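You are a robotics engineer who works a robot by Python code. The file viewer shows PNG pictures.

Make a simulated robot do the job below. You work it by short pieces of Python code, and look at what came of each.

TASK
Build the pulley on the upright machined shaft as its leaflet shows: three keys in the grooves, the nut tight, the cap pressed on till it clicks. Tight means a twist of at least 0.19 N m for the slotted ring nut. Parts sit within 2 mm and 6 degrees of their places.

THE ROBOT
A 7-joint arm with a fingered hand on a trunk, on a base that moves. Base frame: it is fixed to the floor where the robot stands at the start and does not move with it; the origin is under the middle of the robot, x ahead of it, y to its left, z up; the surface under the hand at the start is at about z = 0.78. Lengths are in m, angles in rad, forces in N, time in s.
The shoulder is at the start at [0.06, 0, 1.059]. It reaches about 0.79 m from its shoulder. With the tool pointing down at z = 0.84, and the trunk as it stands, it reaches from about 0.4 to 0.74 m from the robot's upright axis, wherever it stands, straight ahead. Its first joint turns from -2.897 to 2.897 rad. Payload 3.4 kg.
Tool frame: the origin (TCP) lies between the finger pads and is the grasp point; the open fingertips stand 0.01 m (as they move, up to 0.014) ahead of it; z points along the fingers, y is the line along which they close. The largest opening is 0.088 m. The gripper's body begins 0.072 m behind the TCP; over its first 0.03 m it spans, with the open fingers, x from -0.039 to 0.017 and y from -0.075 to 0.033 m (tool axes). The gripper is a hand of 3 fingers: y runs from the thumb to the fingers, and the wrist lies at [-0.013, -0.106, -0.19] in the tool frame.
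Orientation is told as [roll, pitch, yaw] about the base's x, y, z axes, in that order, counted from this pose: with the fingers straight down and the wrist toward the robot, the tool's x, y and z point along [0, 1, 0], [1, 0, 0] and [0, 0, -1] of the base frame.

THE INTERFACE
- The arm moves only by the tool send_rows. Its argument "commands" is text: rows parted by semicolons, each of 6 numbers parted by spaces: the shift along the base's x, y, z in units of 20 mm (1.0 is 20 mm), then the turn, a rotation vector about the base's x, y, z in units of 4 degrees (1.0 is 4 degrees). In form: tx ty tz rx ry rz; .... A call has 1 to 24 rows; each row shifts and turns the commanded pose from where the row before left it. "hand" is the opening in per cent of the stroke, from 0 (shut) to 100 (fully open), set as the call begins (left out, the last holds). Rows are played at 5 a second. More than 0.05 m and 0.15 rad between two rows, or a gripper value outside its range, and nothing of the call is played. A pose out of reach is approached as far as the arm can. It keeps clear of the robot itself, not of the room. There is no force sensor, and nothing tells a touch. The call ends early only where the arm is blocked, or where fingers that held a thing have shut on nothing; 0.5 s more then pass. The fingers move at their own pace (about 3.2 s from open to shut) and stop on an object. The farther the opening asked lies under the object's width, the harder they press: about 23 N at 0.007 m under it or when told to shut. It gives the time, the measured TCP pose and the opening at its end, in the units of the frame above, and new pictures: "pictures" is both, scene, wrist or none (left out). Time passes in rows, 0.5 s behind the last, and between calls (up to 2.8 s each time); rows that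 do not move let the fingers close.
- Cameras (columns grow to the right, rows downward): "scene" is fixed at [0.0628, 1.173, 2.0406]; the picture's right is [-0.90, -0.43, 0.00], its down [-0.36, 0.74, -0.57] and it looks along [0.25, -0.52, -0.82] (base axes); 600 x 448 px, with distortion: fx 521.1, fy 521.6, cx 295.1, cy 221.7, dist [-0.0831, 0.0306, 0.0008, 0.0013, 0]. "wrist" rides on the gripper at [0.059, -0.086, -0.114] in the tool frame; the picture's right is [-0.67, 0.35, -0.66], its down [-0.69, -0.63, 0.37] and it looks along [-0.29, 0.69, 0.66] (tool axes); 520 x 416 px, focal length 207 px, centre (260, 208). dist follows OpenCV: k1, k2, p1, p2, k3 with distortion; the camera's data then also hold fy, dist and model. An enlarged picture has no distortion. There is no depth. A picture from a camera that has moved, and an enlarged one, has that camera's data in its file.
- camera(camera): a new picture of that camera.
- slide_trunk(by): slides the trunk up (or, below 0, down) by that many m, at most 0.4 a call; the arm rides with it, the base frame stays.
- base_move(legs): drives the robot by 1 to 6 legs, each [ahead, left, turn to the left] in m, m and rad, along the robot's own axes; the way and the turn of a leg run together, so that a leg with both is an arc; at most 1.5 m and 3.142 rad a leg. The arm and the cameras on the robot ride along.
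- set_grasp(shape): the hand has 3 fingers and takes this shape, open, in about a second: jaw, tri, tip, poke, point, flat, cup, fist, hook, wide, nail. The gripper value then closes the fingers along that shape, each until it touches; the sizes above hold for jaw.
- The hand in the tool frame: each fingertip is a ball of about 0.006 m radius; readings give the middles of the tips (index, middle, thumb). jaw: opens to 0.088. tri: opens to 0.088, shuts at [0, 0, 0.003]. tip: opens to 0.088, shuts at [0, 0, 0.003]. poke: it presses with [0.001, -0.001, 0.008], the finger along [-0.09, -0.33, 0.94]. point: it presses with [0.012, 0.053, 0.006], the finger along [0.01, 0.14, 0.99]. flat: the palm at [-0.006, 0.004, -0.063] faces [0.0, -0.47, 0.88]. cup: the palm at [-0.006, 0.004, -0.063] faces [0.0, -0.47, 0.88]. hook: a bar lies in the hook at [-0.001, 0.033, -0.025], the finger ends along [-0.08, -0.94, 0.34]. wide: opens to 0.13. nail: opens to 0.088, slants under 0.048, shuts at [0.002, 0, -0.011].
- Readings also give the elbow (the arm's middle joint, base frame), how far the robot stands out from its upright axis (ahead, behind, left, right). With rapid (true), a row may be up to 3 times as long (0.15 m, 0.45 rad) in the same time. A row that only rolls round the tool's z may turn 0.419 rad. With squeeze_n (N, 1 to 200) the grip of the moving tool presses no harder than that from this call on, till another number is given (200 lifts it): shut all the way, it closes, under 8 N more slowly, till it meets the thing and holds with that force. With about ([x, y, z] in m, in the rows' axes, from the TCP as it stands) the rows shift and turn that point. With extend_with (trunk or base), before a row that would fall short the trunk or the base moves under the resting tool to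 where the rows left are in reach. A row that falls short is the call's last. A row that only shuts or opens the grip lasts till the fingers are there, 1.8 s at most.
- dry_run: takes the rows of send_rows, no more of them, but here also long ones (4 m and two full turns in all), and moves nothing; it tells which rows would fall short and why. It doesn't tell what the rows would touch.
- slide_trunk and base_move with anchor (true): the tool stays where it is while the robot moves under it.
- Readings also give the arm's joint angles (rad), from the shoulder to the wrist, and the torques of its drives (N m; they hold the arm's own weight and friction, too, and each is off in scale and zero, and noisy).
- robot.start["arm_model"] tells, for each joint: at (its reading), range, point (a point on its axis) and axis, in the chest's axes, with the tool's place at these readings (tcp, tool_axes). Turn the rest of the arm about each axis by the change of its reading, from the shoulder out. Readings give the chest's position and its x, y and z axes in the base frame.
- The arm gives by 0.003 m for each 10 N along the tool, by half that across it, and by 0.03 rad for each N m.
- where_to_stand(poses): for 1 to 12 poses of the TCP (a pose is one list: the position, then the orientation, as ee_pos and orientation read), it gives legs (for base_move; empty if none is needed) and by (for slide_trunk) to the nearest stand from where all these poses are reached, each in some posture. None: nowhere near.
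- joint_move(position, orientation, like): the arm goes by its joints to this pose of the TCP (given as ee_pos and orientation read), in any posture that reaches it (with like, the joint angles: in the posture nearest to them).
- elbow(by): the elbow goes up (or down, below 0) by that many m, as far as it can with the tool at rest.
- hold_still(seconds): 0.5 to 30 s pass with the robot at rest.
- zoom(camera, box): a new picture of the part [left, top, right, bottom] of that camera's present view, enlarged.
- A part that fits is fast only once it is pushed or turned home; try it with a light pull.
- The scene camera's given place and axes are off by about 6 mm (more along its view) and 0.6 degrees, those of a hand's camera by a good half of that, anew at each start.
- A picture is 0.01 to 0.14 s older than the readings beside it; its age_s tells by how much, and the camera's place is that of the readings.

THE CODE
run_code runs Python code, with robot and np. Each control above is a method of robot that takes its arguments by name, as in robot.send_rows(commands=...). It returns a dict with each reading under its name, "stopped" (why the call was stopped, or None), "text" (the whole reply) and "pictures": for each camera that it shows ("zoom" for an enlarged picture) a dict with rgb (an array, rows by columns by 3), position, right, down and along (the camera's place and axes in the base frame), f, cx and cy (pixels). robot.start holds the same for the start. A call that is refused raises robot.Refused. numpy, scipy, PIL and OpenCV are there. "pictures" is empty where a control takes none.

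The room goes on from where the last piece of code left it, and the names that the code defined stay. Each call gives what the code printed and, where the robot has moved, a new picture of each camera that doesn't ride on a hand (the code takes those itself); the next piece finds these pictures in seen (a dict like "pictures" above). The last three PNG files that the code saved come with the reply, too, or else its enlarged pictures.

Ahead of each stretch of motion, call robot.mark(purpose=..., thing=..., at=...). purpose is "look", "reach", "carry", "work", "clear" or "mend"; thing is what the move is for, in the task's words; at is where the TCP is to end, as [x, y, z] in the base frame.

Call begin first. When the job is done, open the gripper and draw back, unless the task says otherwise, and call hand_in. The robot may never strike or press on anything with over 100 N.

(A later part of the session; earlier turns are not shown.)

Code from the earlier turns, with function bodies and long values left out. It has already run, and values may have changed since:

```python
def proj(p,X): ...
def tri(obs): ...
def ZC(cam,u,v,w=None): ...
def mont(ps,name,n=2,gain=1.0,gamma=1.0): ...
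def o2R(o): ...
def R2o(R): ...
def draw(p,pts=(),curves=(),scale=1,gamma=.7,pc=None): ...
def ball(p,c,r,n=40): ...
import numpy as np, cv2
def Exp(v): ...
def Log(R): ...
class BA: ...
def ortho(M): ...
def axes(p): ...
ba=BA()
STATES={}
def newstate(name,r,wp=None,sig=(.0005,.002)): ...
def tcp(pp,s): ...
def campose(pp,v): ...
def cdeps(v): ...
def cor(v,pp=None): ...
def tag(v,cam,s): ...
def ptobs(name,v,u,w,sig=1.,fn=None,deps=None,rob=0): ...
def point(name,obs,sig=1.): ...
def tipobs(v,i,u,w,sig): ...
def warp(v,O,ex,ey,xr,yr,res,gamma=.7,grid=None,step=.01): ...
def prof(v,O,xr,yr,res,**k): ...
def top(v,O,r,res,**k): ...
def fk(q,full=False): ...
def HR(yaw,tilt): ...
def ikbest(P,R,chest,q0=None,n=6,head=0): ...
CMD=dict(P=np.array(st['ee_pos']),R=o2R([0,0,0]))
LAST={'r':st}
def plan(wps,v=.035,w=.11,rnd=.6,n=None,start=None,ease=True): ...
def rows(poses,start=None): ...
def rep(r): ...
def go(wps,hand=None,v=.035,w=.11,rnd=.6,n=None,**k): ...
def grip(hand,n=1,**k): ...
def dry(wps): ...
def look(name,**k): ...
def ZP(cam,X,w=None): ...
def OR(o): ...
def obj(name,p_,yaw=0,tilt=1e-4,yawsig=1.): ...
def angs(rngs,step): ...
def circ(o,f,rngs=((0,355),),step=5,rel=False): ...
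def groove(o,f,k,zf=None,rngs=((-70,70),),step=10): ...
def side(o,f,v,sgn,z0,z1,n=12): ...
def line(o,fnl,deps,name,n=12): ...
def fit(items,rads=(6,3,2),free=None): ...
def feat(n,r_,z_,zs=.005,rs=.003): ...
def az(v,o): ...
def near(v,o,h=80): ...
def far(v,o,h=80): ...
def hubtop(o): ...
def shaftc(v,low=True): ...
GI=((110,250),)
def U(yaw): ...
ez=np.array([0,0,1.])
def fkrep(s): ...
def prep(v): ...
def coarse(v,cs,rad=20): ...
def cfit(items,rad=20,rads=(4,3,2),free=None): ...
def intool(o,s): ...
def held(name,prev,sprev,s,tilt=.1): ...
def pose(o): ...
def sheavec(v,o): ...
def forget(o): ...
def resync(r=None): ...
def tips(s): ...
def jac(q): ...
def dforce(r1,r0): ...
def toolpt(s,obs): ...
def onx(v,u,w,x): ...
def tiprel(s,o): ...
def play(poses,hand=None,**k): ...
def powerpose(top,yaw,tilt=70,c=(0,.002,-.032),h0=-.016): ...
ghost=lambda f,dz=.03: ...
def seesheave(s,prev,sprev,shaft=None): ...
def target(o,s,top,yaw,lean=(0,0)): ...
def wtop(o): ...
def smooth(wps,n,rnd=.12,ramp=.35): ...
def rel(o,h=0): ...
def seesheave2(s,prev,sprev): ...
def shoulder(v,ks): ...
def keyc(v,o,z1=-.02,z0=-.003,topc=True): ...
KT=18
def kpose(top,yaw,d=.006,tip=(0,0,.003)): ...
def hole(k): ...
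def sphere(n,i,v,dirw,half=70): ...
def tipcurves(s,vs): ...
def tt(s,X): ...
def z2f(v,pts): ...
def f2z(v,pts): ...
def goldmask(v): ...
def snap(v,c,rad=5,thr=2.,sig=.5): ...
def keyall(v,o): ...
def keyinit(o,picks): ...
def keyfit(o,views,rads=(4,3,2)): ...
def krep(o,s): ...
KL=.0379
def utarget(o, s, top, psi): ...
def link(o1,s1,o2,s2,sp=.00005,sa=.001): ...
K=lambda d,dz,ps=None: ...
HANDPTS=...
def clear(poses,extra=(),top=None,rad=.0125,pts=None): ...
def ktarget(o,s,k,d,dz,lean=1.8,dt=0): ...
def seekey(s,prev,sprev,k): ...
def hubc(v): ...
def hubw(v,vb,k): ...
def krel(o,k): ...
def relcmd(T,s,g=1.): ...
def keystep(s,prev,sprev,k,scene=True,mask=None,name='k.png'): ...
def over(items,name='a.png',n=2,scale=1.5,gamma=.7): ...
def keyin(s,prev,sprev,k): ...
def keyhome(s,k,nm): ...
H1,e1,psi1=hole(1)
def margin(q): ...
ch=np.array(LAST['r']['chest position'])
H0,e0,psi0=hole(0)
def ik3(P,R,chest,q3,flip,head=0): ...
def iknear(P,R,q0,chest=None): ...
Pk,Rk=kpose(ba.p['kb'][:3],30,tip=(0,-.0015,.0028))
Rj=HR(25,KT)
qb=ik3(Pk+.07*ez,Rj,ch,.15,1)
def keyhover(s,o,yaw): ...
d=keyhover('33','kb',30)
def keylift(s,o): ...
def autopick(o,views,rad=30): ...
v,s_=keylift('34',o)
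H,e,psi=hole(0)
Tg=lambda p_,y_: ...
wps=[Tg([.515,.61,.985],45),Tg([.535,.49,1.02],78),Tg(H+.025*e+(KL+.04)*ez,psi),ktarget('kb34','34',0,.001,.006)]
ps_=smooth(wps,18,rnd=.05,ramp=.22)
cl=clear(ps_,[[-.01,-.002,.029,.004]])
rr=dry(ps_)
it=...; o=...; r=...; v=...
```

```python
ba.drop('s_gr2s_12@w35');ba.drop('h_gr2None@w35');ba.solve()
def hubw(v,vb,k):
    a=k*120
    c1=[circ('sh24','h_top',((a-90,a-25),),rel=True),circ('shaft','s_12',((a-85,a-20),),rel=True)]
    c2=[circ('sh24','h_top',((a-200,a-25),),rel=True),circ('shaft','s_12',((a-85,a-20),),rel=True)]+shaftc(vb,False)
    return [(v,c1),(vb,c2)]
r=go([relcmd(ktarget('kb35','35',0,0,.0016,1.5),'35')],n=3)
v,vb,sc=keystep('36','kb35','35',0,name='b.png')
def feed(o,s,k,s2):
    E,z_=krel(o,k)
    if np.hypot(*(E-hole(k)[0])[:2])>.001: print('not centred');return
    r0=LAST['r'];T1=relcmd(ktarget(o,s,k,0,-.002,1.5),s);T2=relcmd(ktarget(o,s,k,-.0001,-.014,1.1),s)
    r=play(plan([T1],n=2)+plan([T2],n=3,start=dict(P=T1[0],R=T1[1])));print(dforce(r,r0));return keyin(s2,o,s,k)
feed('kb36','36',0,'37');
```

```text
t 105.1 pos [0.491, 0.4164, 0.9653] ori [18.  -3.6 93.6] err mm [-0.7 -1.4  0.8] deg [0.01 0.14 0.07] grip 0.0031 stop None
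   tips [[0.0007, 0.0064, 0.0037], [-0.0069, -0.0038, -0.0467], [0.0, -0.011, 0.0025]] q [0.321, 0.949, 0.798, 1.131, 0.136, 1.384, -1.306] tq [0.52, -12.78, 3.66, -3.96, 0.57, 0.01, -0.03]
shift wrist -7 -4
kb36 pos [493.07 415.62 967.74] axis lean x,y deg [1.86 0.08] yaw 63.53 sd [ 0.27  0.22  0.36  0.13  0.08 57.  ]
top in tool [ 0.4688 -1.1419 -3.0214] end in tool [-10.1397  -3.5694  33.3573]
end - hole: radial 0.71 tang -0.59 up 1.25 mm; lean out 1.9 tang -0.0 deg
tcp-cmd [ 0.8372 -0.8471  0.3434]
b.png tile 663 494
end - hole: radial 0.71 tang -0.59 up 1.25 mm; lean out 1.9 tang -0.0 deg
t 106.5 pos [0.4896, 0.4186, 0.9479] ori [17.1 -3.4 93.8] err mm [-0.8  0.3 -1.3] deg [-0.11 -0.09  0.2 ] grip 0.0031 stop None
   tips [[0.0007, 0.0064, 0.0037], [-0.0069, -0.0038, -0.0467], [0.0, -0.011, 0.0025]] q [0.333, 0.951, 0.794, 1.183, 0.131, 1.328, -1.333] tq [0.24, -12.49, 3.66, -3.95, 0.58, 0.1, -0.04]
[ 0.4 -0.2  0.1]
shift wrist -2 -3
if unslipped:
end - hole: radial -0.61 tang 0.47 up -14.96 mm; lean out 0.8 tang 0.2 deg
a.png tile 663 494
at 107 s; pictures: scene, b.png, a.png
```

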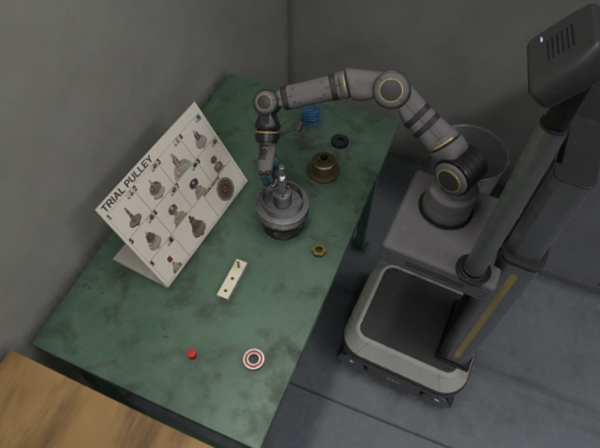

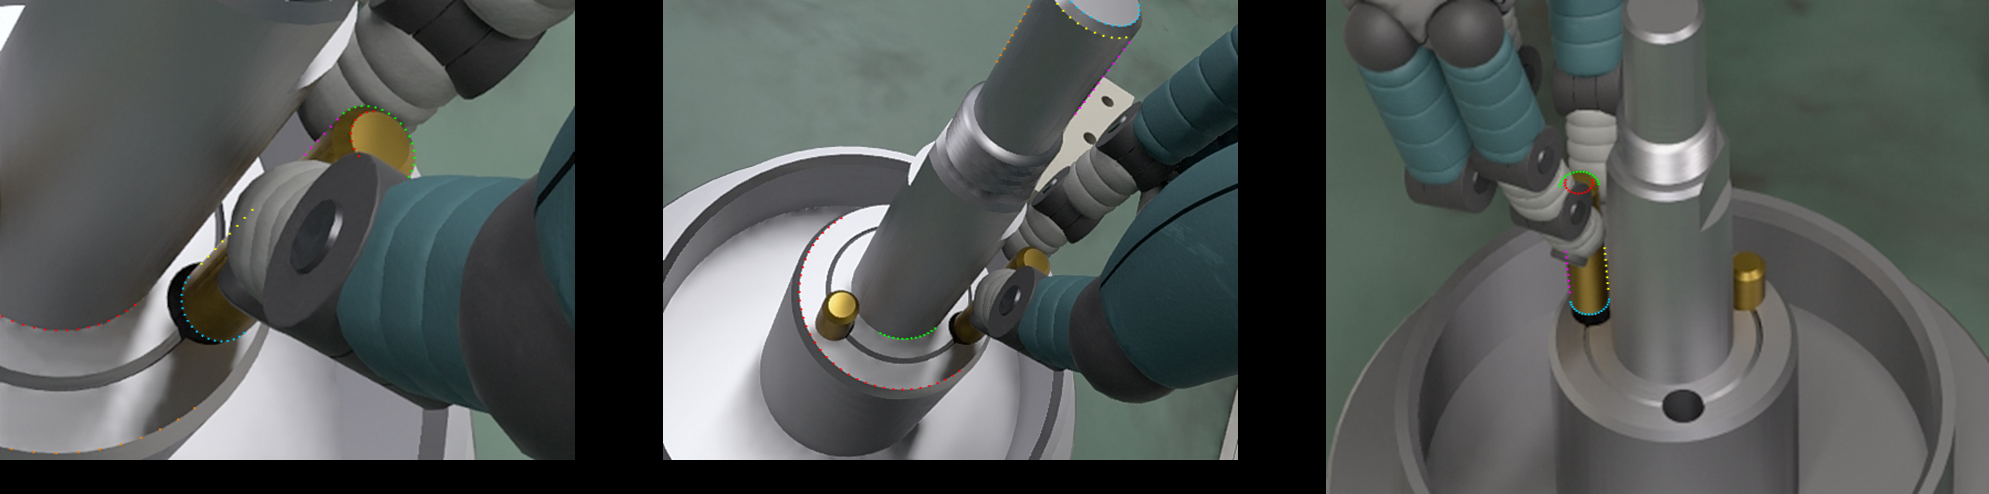

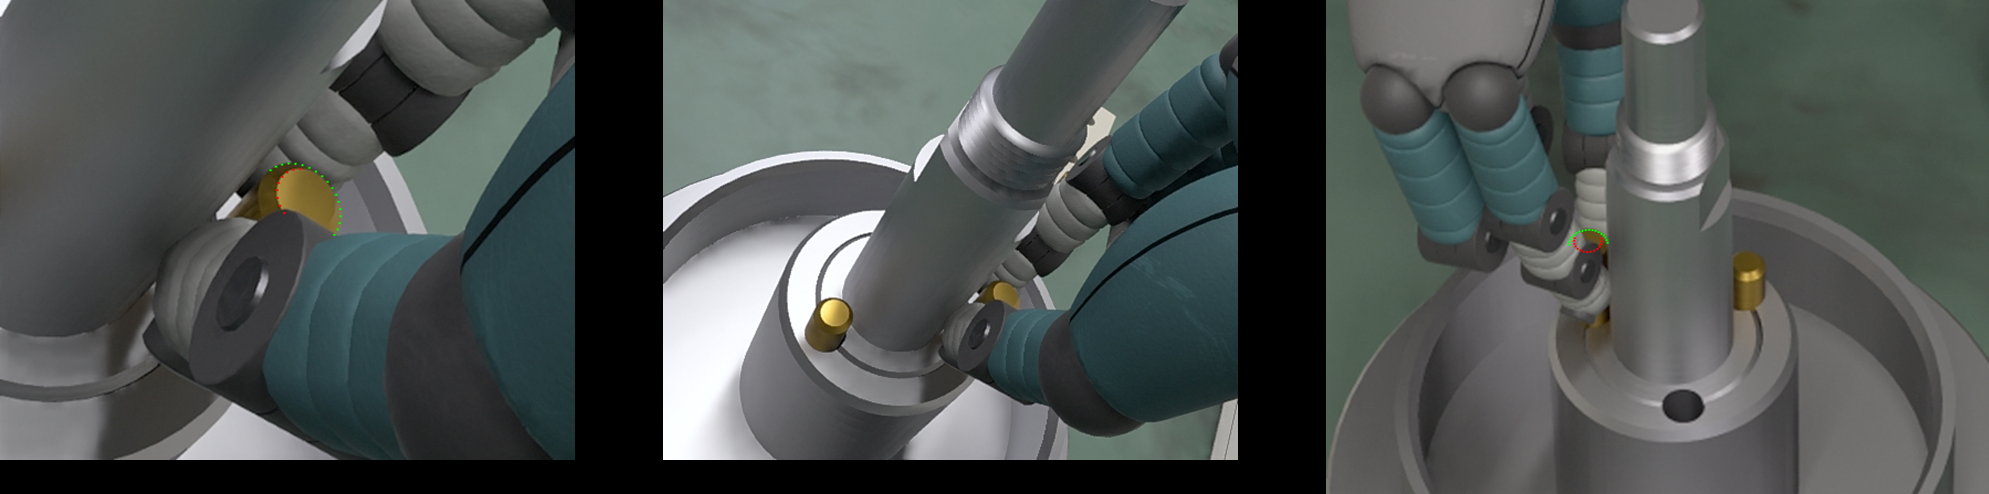

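```python
r=go([(CMD['P']-.007*ez+.0004*e,None)],n=2)
robot.mark(purpose='clear',thing='second key',at=(CMD['P']+.07*ez+.045*e).tolist())
r=grip(24)
r=go([(CMD['P']+.02*ez+.009*e,None),(CMD['P']+.07*ez+.045*e,HR(80,KT))],rnd=.3)
look('38');sc=ZP('scene',ba.p['shaft'][:3]-.085*ez,50);obj('kbH',H+(KL-.028)*ez,0,.01,1e-3);v=ZP('wrist',H,100)
over([(x,keyall(x,'kbH')[0]) for x in(v,sc)],scale=1.2)
for by,bz in((.42,0),(.42,.05),(.45,.03)):
    c_=np.array([0,by,1.059+bz]);print(c_)
    for nm,T,q3s in[('hole1',kpose(H1+.04*ez+.01*e1,psi1),(-1.5,-1.2,-.9)),('keyc',kpose(ba.p['kc'][:3],-10),(-.5,0)),('spring',([.58,-.005,.835],HR(-65,35)),(-.5,0,.5)),('cap',([.495,.875,.795],HR(45,0)),(0,))]:
        for q3 in q3s:
            q=ik3(*T,c_,q3,1);print('  ',nm,None if q is None else (np.round(q,2),round(margin(q),2)))
```

```text
t 107.3 pos [0.4906, 0.4175, 0.9415] ori [17.  -3.5 93.7] err mm [-0.2 -0.8 -0.7] deg [-0.05 -0.14  0.14] grip 0.0031 stop None
   tips [[0.0007, 0.0064, 0.0037], [-0.0069, -0.0038, -0.0467], [0.0, -0.011, 0.0025]] q [0.332, 0.963, 0.791, 1.185, 0.127, 1.318, -1.342] tq [-0.07, -12.1, 3.33, -4.31, 0.5, 0.05, -0.03]
t 108.8 pos [0.4906, 0.4174, 0.9417] ori [17.  -3.5 93.7] err mm [-0.2 -0.9 -0.5] deg [-0.05 -0.14  0.14] grip 0.0221 stop None
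   tips [[-0.0007, 0.0167, 0.0037], [-0.0076, -0.0038, -0.04], [-0.0003, -0.0178, 0.0016]] q [0.332, 0.963, 0.791, 1.185, 0.127, 1.318, -1.342] tq [0.05, -12.29, 3.56, -4.03, 0.51, 0.07, -0.03]
t 110.3 pos [0.5343, 0.421, 1.014] ori [17.8  0.  79.8] err mm [-1.4 -0.2  1.8] deg [-0.04 -0.23 -0.24] grip 0.0221 stop None
   tips [[-0.0007, 0.0167, 0.0037], [-0.0076, -0.0038, -0.04], [0.0001, -0.0178, 0.0021]] q [0.223, 0.937, 0.733, 0.895, 0.138, 1.415, -1.051] tq [0.52, -13.28, 2.82, -4.23, 0.51, -0.1, 0.02]
a.png tile 720 536
[0.    0.42  1.059]
   hole1 (array([-1.11,  1.25, -1.5 ,  1.45,  0.55,  1.72,  2.29]), np.float64(0.29))
   hole1 (array([-1.04,  0.98, -1.2 ,  1.45,  0.27,  1.63,  2.51]), np.float64(0.38))
   hole1 (array([-0.9 ,  0.79, -0.9 ,  1.45,  0.04,  1.6 ,  2.69]), np.float64(0.31))
   keyc (array([-0.84,  0.71, -0.5 ,  2.01,  2.7 ,  0.22, -1.84]), np.float64(0.16))
   keyc (array([-0.38,  0.64,  0.  ,  2.01, -2.64,  0.23, -3.01]), np.float64(-0.01))
   spring (array([ 0.54,  1.22, -0.5 ,  1.02,  1.62,  0.48, -0.54]), np.float64(0.84))
   spring (array([ 0.8 ,  1.16,  0.  ,  1.02,  1.08,  0.27, -0.41]), np.float64(0.9))
   spring (array([ 1.06,  1.22,  0.5 ,  1.02, -0.22,  0.18,  0.48]), np.float64(0.84))
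   cap (array([-0.79,  1.14,  0.  ,  1.05, -0.01,  0.31,  0.01]), np.float64(0.92))
[0.    0.42  1.109]
   hole1 (array([-1.12,  1.39, -1.5 ,  1.49,  0.7 ,  1.68,  2.28]), np.float64(0.33))
   hole1 (array([-1.05,  1.11, -1.2 ,  1.49,  0.39,  1.55,  2.5 ]), np.float64(0.46))
   hole1 (array([-0.91,  0.9 , -0.9 ,  1.49,  0.12,  1.5 ,  2.69]), np.float64(0.31))
   keyc (array([-0.85,  0.89, -0.5 ,  1.95,  2.82,  0.33, -1.87]), np.float64(0.05))
   keyc (array([-0.38,  0.8 ,  0.  ,  1.95, -2.79,  0.33, -2.85]), np.float64(0.07))
   spring (array([ 0.56,  1.36, -0.5 ,  0.93,  1.75,  0.45, -0.63]), np.float64(0.7))
   spring (array([ 0.8 ,  1.3 ,  0.  ,  0.93,  1.25,  0.25, -0.59]), np.float64(0.76))
   spring (array([ 1.04,  1.36,  0.5 ,  0.93, -0.15,  0.13,  0.36]), np.float64(0.7))
   cap (array([-0.79,  1.28,  0.  ,  0.96, -0.01,  0.25,  0.02]), np.float64(0.78))
[0.    0.45  1.089]
   hole1 (array([-1.08,  1.32, -1.5 ,  1.53,  0.62,  1.63,  2.23]), np.float64(0.37))
   hole1 (array([-1.01,  1.03, -1.2 ,  1.53,  0.3 ,  1.52,  2.46]), np.float64(0.49))
   hole1 (array([-0.86,  0.82, -0.9 ,  1.53,  0.05,  1.48,  2.66]), np.float64(0.35))
   keyc (array([-0.77,  0.8 , -0.5 ,  2.02,  2.71,  0.34, -1.86]), np.float64(0.16))
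   keyc (array([-0.31,  0.71,  0.  ,  2.02, -2.94,  0.31, -2.77]), np.float64(-0.08))
   spring (array([ 0.65,  1.42, -0.5 ,  0.72,  1.49,  0.5 , -0.37]), np.float64(0.64))
   spring (array([ 0.84,  1.37,  0.  ,  0.72,  0.88,  0.35, -0.23]), np.float64(0.68))
   spring (array([ 1.03,  1.42,  0.5 ,  0.72, -0.05,  0.28,  0.25]), np.float64(0.64))
   cap (array([-0.75,  1.13,  0.  ,  1.18,  0.12,  0.19, -0.15]), np.float64(0.93))
at 110 s; pictures: scene, a.png
```

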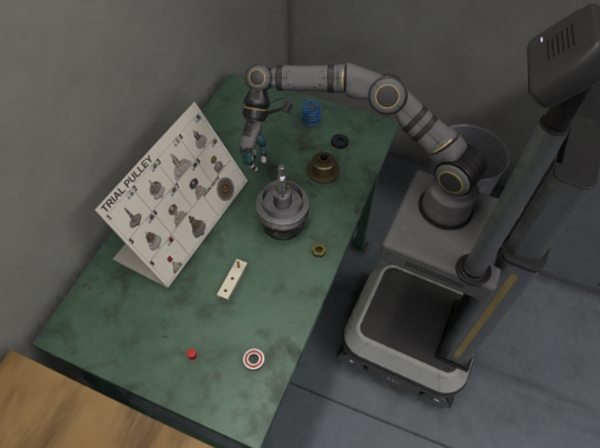

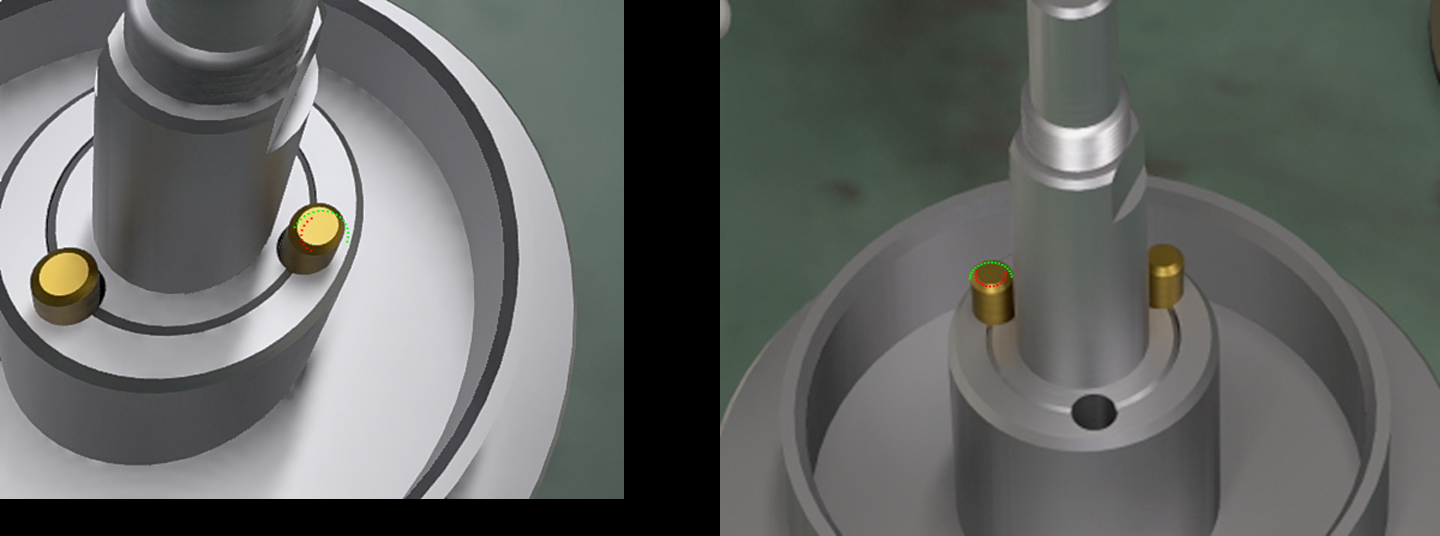

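```python
KT=-30
Pk,Rk=kpose(ba.p['kc'][:3],34,tip=(0,-.0015,.0028))
wps=[([.54,.52,.995],HR(62,2)),(Pk+.07*ez,Rk),(Pk+.011*ez,Rk)]
ps_=smooth(wps,15,rnd=.05,ramp=.2);cl=clear(ps_,[[0,.017,.003,.006],[0,-.017,.003,.007]]);print(cl)
fut=[kpose(H1+.1*e1+.07*ez,34),kpose(H1+.015*ez,33.7)];print(clear(fut,pts=np.r_[HANDPTS[2:],[[-.008,-.003,-.042,.007]]]))
rr=dry(ps_+fut)
if 'every row' in rr['text'] and min(c[0] for c in cl)>15:
    robot.mark(purpose='reach',thing='third key',at=Pk.tolist())
    r=play(ps_)
    s='39';o='kc';look(s);v=ZP('wrist',ba.p[o][:3]-.004*ez,86);s_=ZP('scene',ba.p[o][:3],50)
    it=[(v,[circ(o,'k_top',step=15),circ(o,'k_r',near(v,o,60),15),side(o,'k_r',v,-1,-.003,-.02),side(o,'k_r',v,1,-.003,-.02)])]
    cfit(it,24,(3,2,2));pose(o);a,b=tcp(ba.p,s);d=kpose(ba.p[o][:3],34,.0065,(0,-.0015,.0028))[0]-a;print('move',d*1000);over(it+[(s_,keyc(s_,o))],scale=1.2)
```

```text
[(43, 20), (43, 20), (47, 5), (55, 5), (59, 15), (56, 15), (56, 15), (65, 15), (71, 20), (78, 20), (89, 20), (99, 20), (102, 15), (94, 15), (91, 15)]
[(103, 0), (6, 11)]
every row is in reach
fingertips at the last pose, as now bent (base frame): [[0.477, 0.439, 0.937], [0.453, 0.441, 0.978], [0.449, 0.42, 0.937]]
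t 113.7 pos [0.5124, 0.6104, 0.8256] ori [-30.   -0.1  34. ] err mm [0.3 1.4 0.2] deg [ 0.06 -0.03  0.03] grip 0.0225 stop None
   tips [[-0.0007, 0.0167, 0.0037], [-0.0076, -0.0038, -0.04], [0.0001, -0.0178, 0.0021]] q [-1.162, 1.035, -0.459, 1.319, -0.661, 0.443, 0.791] tq [-0.15, -13.2, -2.94, -4.33, -0.18, -0.16, 0.03]
shift wrist 2 -5
kc pos [511.37 607.4  818.17] axis lean x,y deg [ 0.13 -0.17] yaw 0.0 sd [0.42 0.41 0.36 0.28 0.56 0.06]
move [ -0.8691  -0.5599 -10.9547]
a.png tile 720 536
at 114 s; pictures: scene, a.png
```

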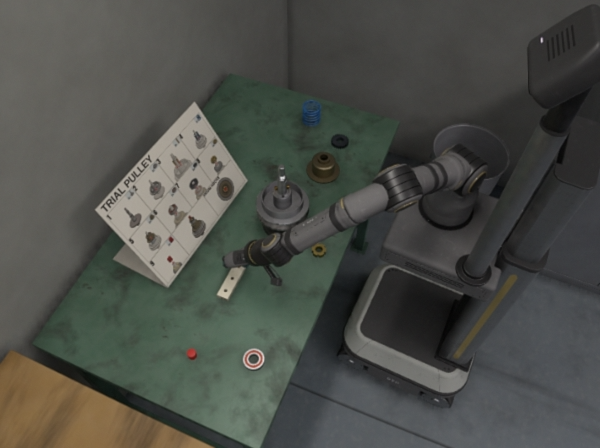

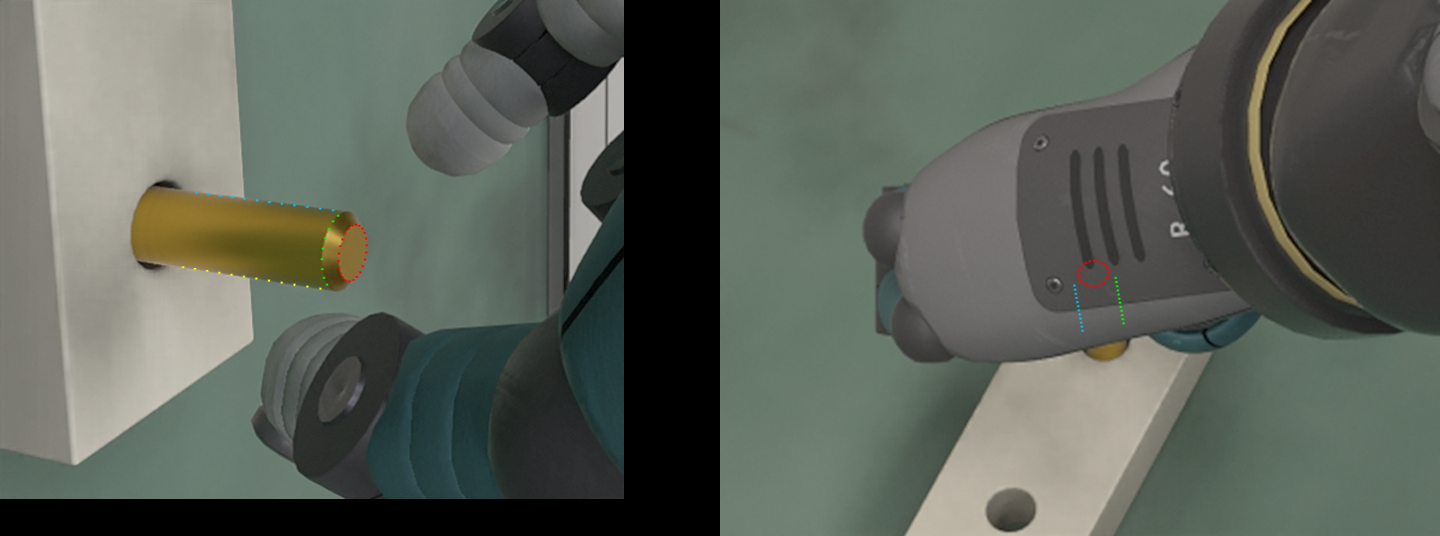

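```python
r=go([(CMD['P']+d,None)],n=2)
r=grip(0,n=2,squeeze_n=8)
robot.mark(purpose='carry',thing='third key',at=kpose(H1+.015*ez,33.7)[0].tolist())
r=go([(CMD['P']+.03*ez,None)],n=4)
keyall0=keyall
def keyall(v,o):
    if v['cam']=='scene': tp=[];md=[];bt=[circ(o,'k_bot',near(v,o,85),10)]+[dict(side(o,'k_r',v,s,-.029,-.035,5),name=f'{o}.lo{s}') for s in(1,-1)]
    else:
        tp=[circ(o,'k_r',((az(v,o)-10,az(v,o)+70),),10),circ(o,'k_top',((az(v,o)-20,az(v,o)+200),),15)];md=[side(o,'k_r',v,1,-.009,-.02,6)]
        bt=[circ(o,'k_bot',near(v,o,85),10)]+[dict(side(o,'k_r',v,s,-.021,-.034,8),name=f'{o}.lo{s}') for s in(1,-1)]
    for c in tp+bt+md: c['gold']=True
    return tp,bt,md
def autopick(o,views,rad=30):
    picks=[]
    for v in views:
        tp,bt,md=keyall(v,o);O=ba.p[o];q=proj(cor(v),np.array([O[:3],O[:3]+ba.p['k_bot'][1]*OR(O)[:,2]]))
        im=np.asarray(v['rgb']).astype(float);g=np.clip((im[...,0]-im[...,2])/(im[...,0]+im[...,2]+10)*600,0,255)
        vv={k:x for k,x in v.items() if k not in('sm','id')};vv['rgb']=np.stack([g]*3,-1)
        picks.append((v,q[0]+coarse(vv,tp,rad) if tp else None,q[1]+coarse(vv,bt,rad)))
    keyinit(o,picks)
def pinchprior(o,s):
    def f(pp):
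        a,b=tcp(pp,s);d=a+b@[-.0004,-.0018,.003]-pp[o][:3];return (OR(pp[o]).T@d)[:2]/.0008
    ba.obs(o+'.pinch',f,[o,'st_'+s],0)
o='kc40';v,s_=keylift('40',o);pinchprior(o,'40');autopick(o,[v,s_]);it=keyfit(o,[v,s_]);krep(o,'40');over(it)
```

```text
t 114.5 pos [0.5125, 0.6093, 0.8141] ori [-30.   -0.1  34. ] err mm [ 1.2  0.9 -0.4] deg [ 0.06 -0.03  0.03] grip 0.0225 stop None
   tips [[-0.0007, 0.0167, 0.0037], [-0.0076, -0.0038, -0.04], [0.0001, -0.0178, 0.0021]] q [-1.171, 1.059, -0.471, 1.323, -0.665, 0.422, 0.815] tq [-0.16, -12.98, -3.04, -4.13, -0.18, -0.16, 0.03]
t 116.2 pos [0.5127, 0.6091, 0.8141] ori [-30.   -0.1  34. ] err mm [ 1.4  0.7 -0.4] deg [ 0.06 -0.03  0.03] grip 0.0052 stop None
   tips [[0.0009, 0.0081, 0.0036], [-0.007, -0.0031, -0.0452], [-0.0005, -0.0083, 0.0023]] q [-1.171, 1.059, -0.471, 1.323, -0.665, 0.422, 0.815] tq [-0.07, -13.37, -2.69, -4.34, -0.18, -0.05, -0.02]
t 117.5 pos [0.5116, 0.6083, 0.8448] ori [-30.   -0.1  34. ] err mm [ 0.3 -0.1  0.3] deg [ 0.06 -0.03  0.03] grip 0.005 stop None
   tips [[0.0009, 0.0081, 0.0036], [-0.0072, -0.003, -0.0466], [-0.0005, -0.0083, 0.0023]] q [-1.162, 0.974, -0.452, 1.351, -0.66, 0.461, 0.757] tq [0.56, -13.55, -2.5, -4.95, -0.17, -0.02, -0.06]
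kc40 pos [511.59 605.58 849.91] axis lean x,y deg [ 3.52 -4.49] yaw 0.0 sd [1.32 0.69 1.94 1.11 2.88 0.06]
top in tool [-4.4714 -1.3629 -3.321 ] end in tool [17.6363 -1.7848 27.5476]
a.png tile 900 670
at 118 s; pictures: scene, a.png
```

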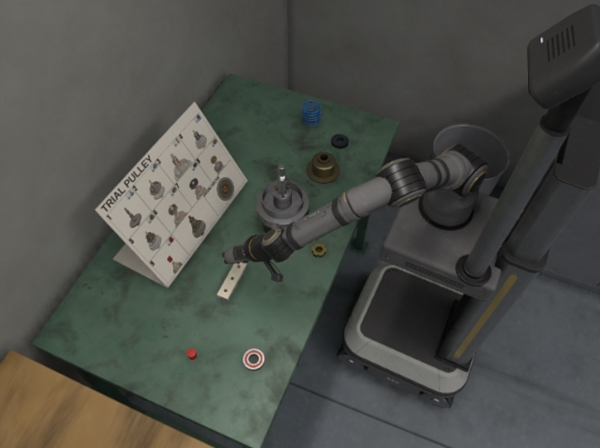

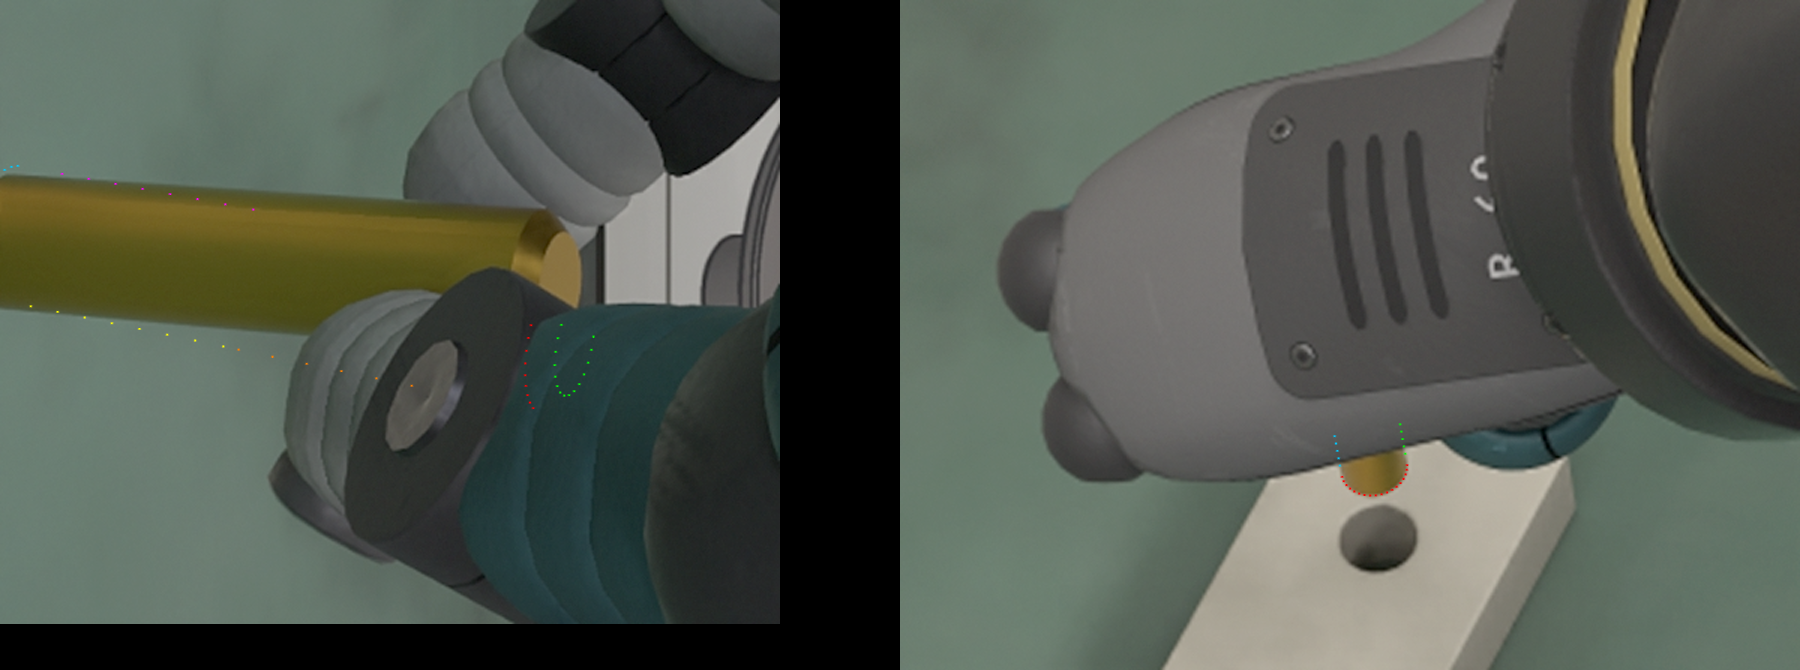

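```python
forget(o);ba.solve();vold=v
def keyall(v,o):
    if v['cam']=='scene': tp=[];md=[];bt=[circ(o,'k_bot',near(v,o,85),10)]
    else:
        tp=[circ(o,'k_r',((az(v,o)-75,az(v,o)-5),),10),circ(o,'k_top',((az(v,o)-190,az(v,o)-10),),15)];md=[side(o,'k_r',v,-1,-.003,-.02,8)]
        bt=[circ(o,'k_bot',near(v,o,85),10)]+[dict(side(o,'k_r',v,s,-.021,-.034,8),name=f'{o}.lo{s}') for s in(1,-1)]
    for c in tp+bt+md: c['gold']=True
    return tp,bt,md
def pinchprior(o,s):
    T=np.array(STATES[s]['r']['fingertips']);m=(T[0]+T[2])/2+[-.001,.0008,0]
    def f(pp):
        a,b=tcp(pp,s);d=a+b@m-pp[o][:3];return (OR(pp[o]).T@d)[:2]/.0007
    ba.obs(o+'.pinch',f,[o,'st_'+s],0)
a,b=tcp(ba.p,'40');obj(o,a+b@[0,0,.0027]+.0065*ez,0,.15,1e-3);pinchprior(o,'40')
v=ZP('wrist',ba.p[o][:3]-.019*ez,70)
tpk,btk=f2z(v,z2f(vold,[np.array([562,280])/1.5,np.array([8,243])/1.5]))
keyinit(o,[(v,tpk,btk),(s_,None,np.array([474,467])/1.5)])
it=keyfit(o,[v,s_],(6,4,3,2));krep(o,'40');over(it)
```

```text
kc40 pos [512.05 608.56 848.01] axis lean x,y deg [2.73 1.95] yaw 0.0 sd [0.47 0.41 0.71 0.18 0.4  0.06]
top in tool [-2.3222  1.382  -2.7979] end in tool [16.5218 -0.9924 30.0898]
a.png tile 900 670
at 118 s; pictures: a.png
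```

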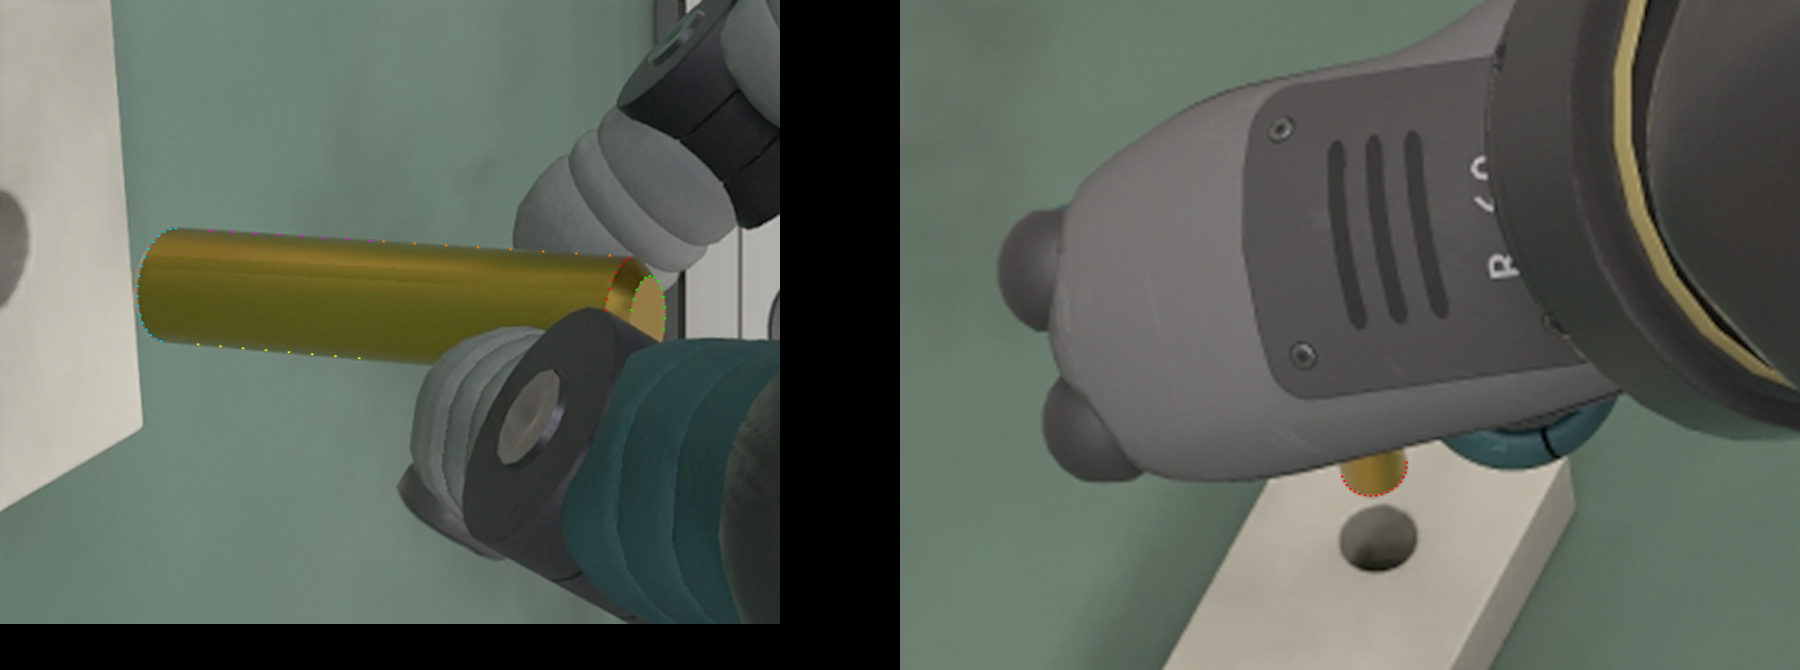

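```python
_hole=hole
def hole(k):
    H,e,psi=_hole(k);return H,e,(psi+180 if k==1 else psi)
H,e,psi=hole(1);Tg=lambda p_,y_:utarget('kc40','40',p_,y_)
wps=[Tg([.50,.585,.99],34),Tg(H+.05*e+(KL+.035)*ez,psi),ktarget('kc40','40',1,.012,.016),ktarget('kc40','40',1,.001,.006)]
ps_=smooth(wps,15,rnd=.04,ramp=.25);cl=clear(ps_,[[.015,-.001,.027,.004],[-.008,-.003,-.045,.007]]);print(cl);rr=dry(ps_)
def seekey(s,prev,sprev,k):
    look(s);o=prev[:2]+s;held(o,prev,sprev,s);H=hole(k)[0]
    v=ZP('wrist',H+.018*ez,86);vb=ZP('wrist',ba.p['shaft'][:3]-.055*ez,230);sc=ZP('scene',ba.p['shaft'][:3]-.09*ez,50)
    return o,v,vb,sc
def hubw(v,vb,k):
    c1=[circ('sh24','h_top',((120,260),),rel=True),circ('shaft','s_12',((140,200),),rel=True)]
    c2=[circ('sh24','h_top',((120,260),),rel=True),circ('shaft','s_12',((140,200),),rel=True),side('shaft','s_12',vb,1,-.06,-.085)]+shaftc(vb,False)[1:]
    return [(v,c1),(vb,c2)]
if 'every row' in rr['text'] and min(c[0] for c in cl[:-4])>8:
    r=play(ps_);o,v,vb,sc=seekey('41','kc40','40',1)
    ih=hubw(v,vb,1);cfit(ih[1:],12);fit(ih,(4,2));held(o,'kc40','40','41');pinchprior(o,'41')
    autopick(o,[v,sc],24);it=keyfit(o,[v,sc]);krep(o,'41');krel(o,1);print('tcp-cmd',(tcp(ba.p,'41')[0]-CMD['P'])*1000)
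    over([(v,it[0][1]+ih[0][1]),ih[1],it[1]],n=3)
```

```text
[(98, 15), (102, 3), (98, 3), (96, 3), (97, 1), (102, 19), (98, 19), (82, 19), (67, 19), (58, 19), (54, 1), (37, 1), (18, 1), (6, 1), (2, 0)]
every row is in reach
fingertips at the last pose, as now bent (base frame): [[0.468, 0.436, 0.966], [0.446, 0.444, 1.012], [0.455, 0.426, 0.966]]
t 120.9 pos [0.4607, 0.4315, 0.9693] ori [-31.6  -3.4  33.9] err mm [ 0.  -0.1  0.7] deg [-0.12  0.16  0.21] grip 0.0046 stop None
   tips [[0.0009, 0.0081, 0.0036], [-0.0077, -0.0033, -0.0461], [0.0003, -0.0081, 0.0032]] q [-1.375, 0.168, -0.763, 2.18, -1.319, 0.382, 1.056] tq [0.08, -5.11, -1.0, -4.85, -0.22, 0.0, 0.03]
shift wrist -7 -2
kc41 pos [462.08 431.22 975.05] axis lean x,y deg [0.45 1.45] yaw 1.73 sd [ 0.41  0.21  0.31  0.17  0.51 23.82]
top in tool [-2.456   1.0736 -3.1861] end in tool [16.8304 -2.1599 29.4   ]
end - hole: radial 1.16 tang 1.11 up 9.21 mm; lean out 1.0 tang -1.2 deg
tcp-cmd [ 0.4904 -0.5145  2.3418]
a.png tile 663 494
at 121 s; pictures: scene, a.png
```

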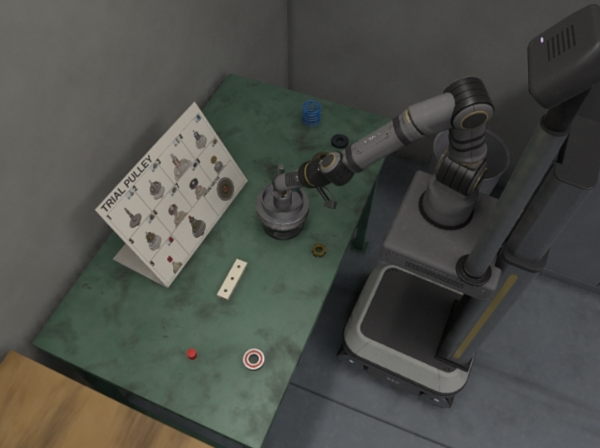

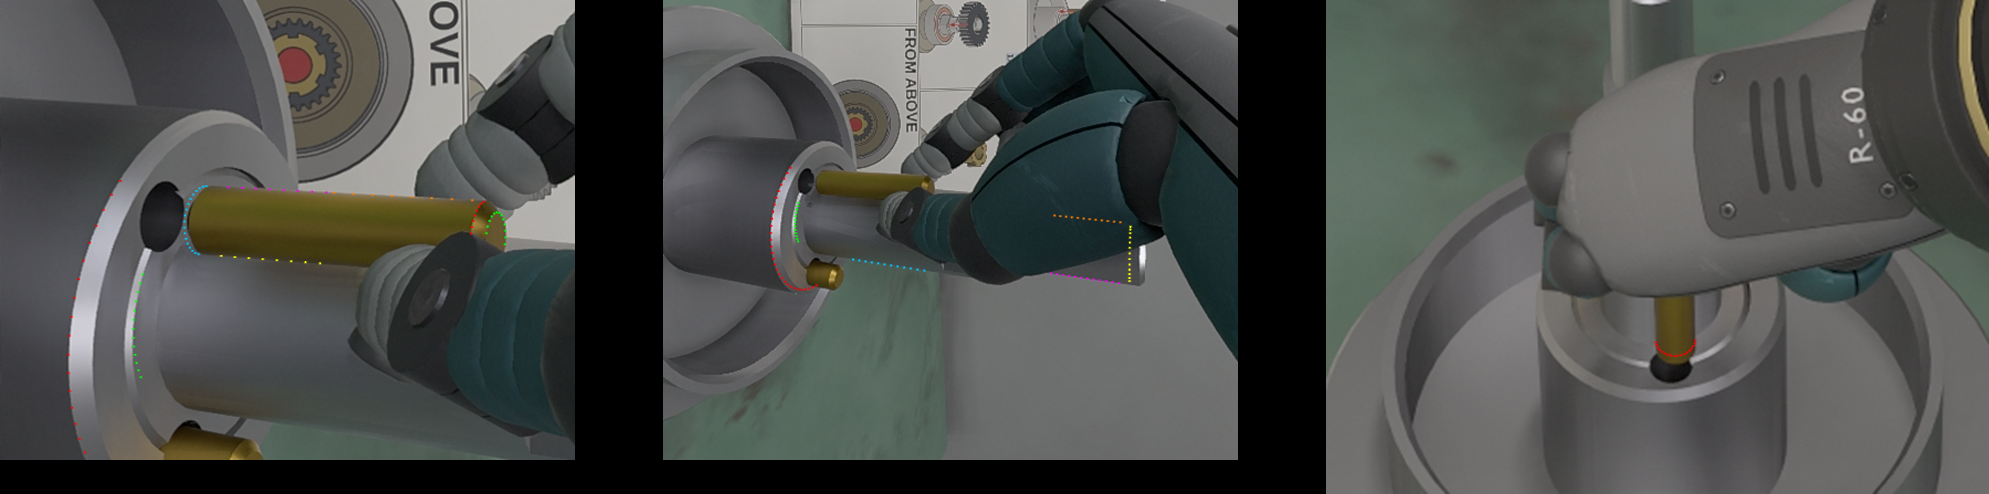

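```python
ba.drop('@w41#');ba.drop('@s41#');ba.p['st_41'][:]=0;ba.solve()
def hubw(v,vb,k):
    c1=[circ('sh24','h_top',((80,215),),rel=True),circ('sh24','h_out',((130,215),),rel=True),circ('shaft','s_12',((150,225),),rel=True),groove('sh24','h_gr',1),groove('shaft','s_gr',1,'s_12',GI)]
    c2=c1+[side('shaft','s_12',vb,1,-.06,-.085),side('shaft','s_8',vb,1,-.004,-.02)]
    return [(v,c1),(vb,c2)]
def keystep3(s,prev,sprev,views=None):
    o,v,vb,sc=views or seekey(s,prev,sprev,1)
    ih=hubw(v,vb,1);cfit(ih[:1],12);fit(ih,(3,2));held(o,prev,sprev,s);pinchprior(o,s)
    autopick(o,[v,sc],18);it=keyfit(o,[v,sc]);krep(o,s);krel(o,1);print('tcp-cmd',(tcp(ba.p,s)[0]-CMD['P'])*1000)
    over([(v,it[0][1]+ih[0][1]),it[1]],'b.png',scale=1.6)
keystep3('41','kc40','40',(o,v,vb,sc));ba.show('h_out')
```

```text
shift wrist 3 -1
kc41 pos [461.4  431.66 972.87] axis lean x,y deg [-0.36  1.77] yaw 0.99 sd [ 0.37  0.2   0.31  0.12  0.36 27.95]
top in tool [-2.4496  1.3067 -2.9041] end in tool [16.4025 -1.5527 29.9196]
end - hole: radial 1.26 tang 1.05 up 6.64 mm; lean out 1.7 tang -0.7 deg
tcp-cmd [-0.4835 -0.101   0.3926]
b.png tile 960 715
h_out [25.42 -2.08] +- [0.08 0.08]
at 121 s; pictures: b.png
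```

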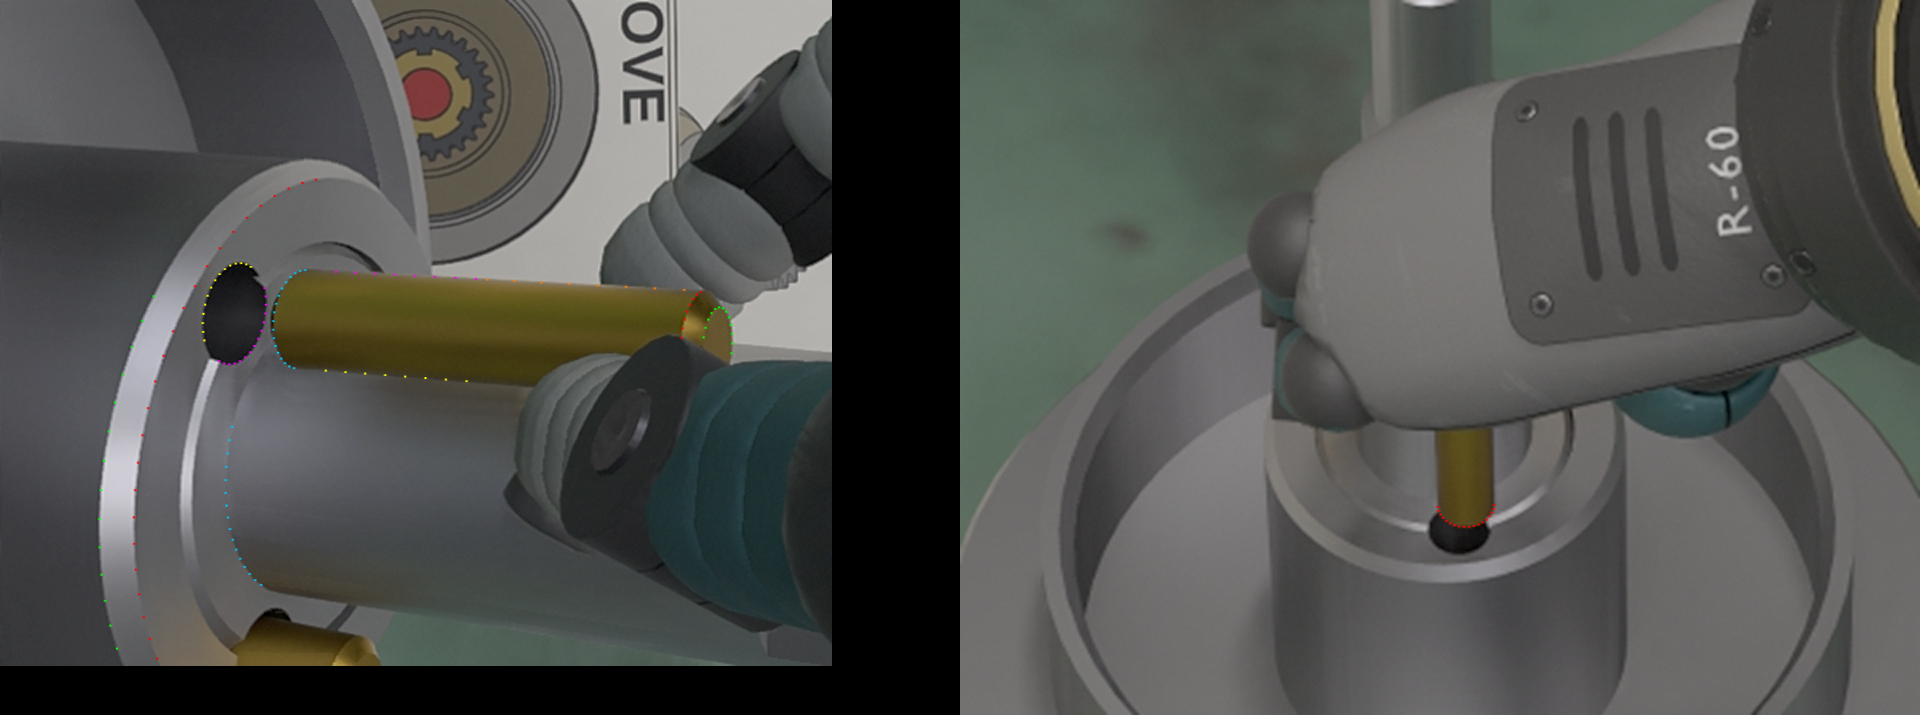

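```python
r=go([relcmd(ktarget('kc41','41',1,0,.002,1.5),'41',.7)],n=2)
def hubw(v,vb,k):
    c1=[circ('sh24','h_top',((80,215),),rel=True),circ('sh24','h_out',((130,215),),rel=True),circ('shaft','s_12',((160,225),),rel=True)]
    c2=c1+[side('shaft','s_12',vb,1,-.06,-.085),side('shaft','s_8',vb,1,-.004,-.02)]
    return [(v,c1),(vb,c2)]
keystep3('42','kc41','41')
def keyin(s,prev,sprev,k):
    o,v,vb,sc=seekey(s,prev,sprev,k);ih=hubw(v,vb,k);cfit(ih[:1],12);fit(ih,(3,2));held(o,prev,sprev,s);print('if unslipped:');krel(o,k)
    over([(v,keyall(v,o)[0]+ih[0][1]),(vb,[]),(sc,[])],n=3);return v,vb,sc
feed('kc42','42',1,'43');
```

```text
t 121.6 pos [0.4621, 0.4314, 0.9632] ori [-31.2  -4.1  33.7] err mm [ 0.3  0.6 -0.9] deg [0.12 0.27 0.06] grip 0.0046 stop None
   tips [[0.0009, 0.0081, 0.0036], [-0.0077, -0.0033, -0.0461], [0.0003, -0.0081, 0.0032]] q [-1.381, 0.185, -0.775, 2.189, -1.386, 0.36, 1.141] tq [-0.28, -6.09, -1.17, -4.57, -0.22, 0.02, 0.01]
shift wrist 0 -2
kc42 pos [463.42 431.15 967.01] axis lean x,y deg [-0.34  1.06] yaw -0.26 sd [ 0.38  0.2   0.3   0.12  0.36 36.76]
top in tool [-2.7426  1.6481 -2.4194] end in tool [16.2736 -1.4107 30.2831]
end - hole: radial 0.15 tang -0.57 up 0.84 mm; lean out 1.1 tang -0.3 deg
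tcp-cmd [-0.1678  0.4538 -0.7182]
b.png tile 960 715
end - hole: radial 0.15 tang -0.57 up 0.84 mm; lean out 1.1 tang -0.3 deg
t 123.2 pos [0.4617, 0.4298, 0.9498] ori [-31.5  -4.6  33.8] err mm [ 0.4 -0.4  0.5] deg [-0.02 -0.08  0.2 ] grip 0.0046 stop None
   tips [[0.0009, 0.0081, 0.0036], [-0.0077, -0.0033, -0.0461], [0.0003, -0.0081, 0.0032]] q [-1.389, 0.232, -0.789, 2.21, -1.524, 0.333, 1.312] tq [0.08, -5.64, -1.21, -4.62, -0.16, 0.16, 0.03]
[-0.9  0.3  0.6]
shift wrist 1 3
if unslipped:
end - hole: radial -0.78 tang -0.19 up -12.77 mm; lean out 1.4 tang 0.3 deg
a.png tile 663 494
at 123 s; pictures: scene, b.png, a.png
```

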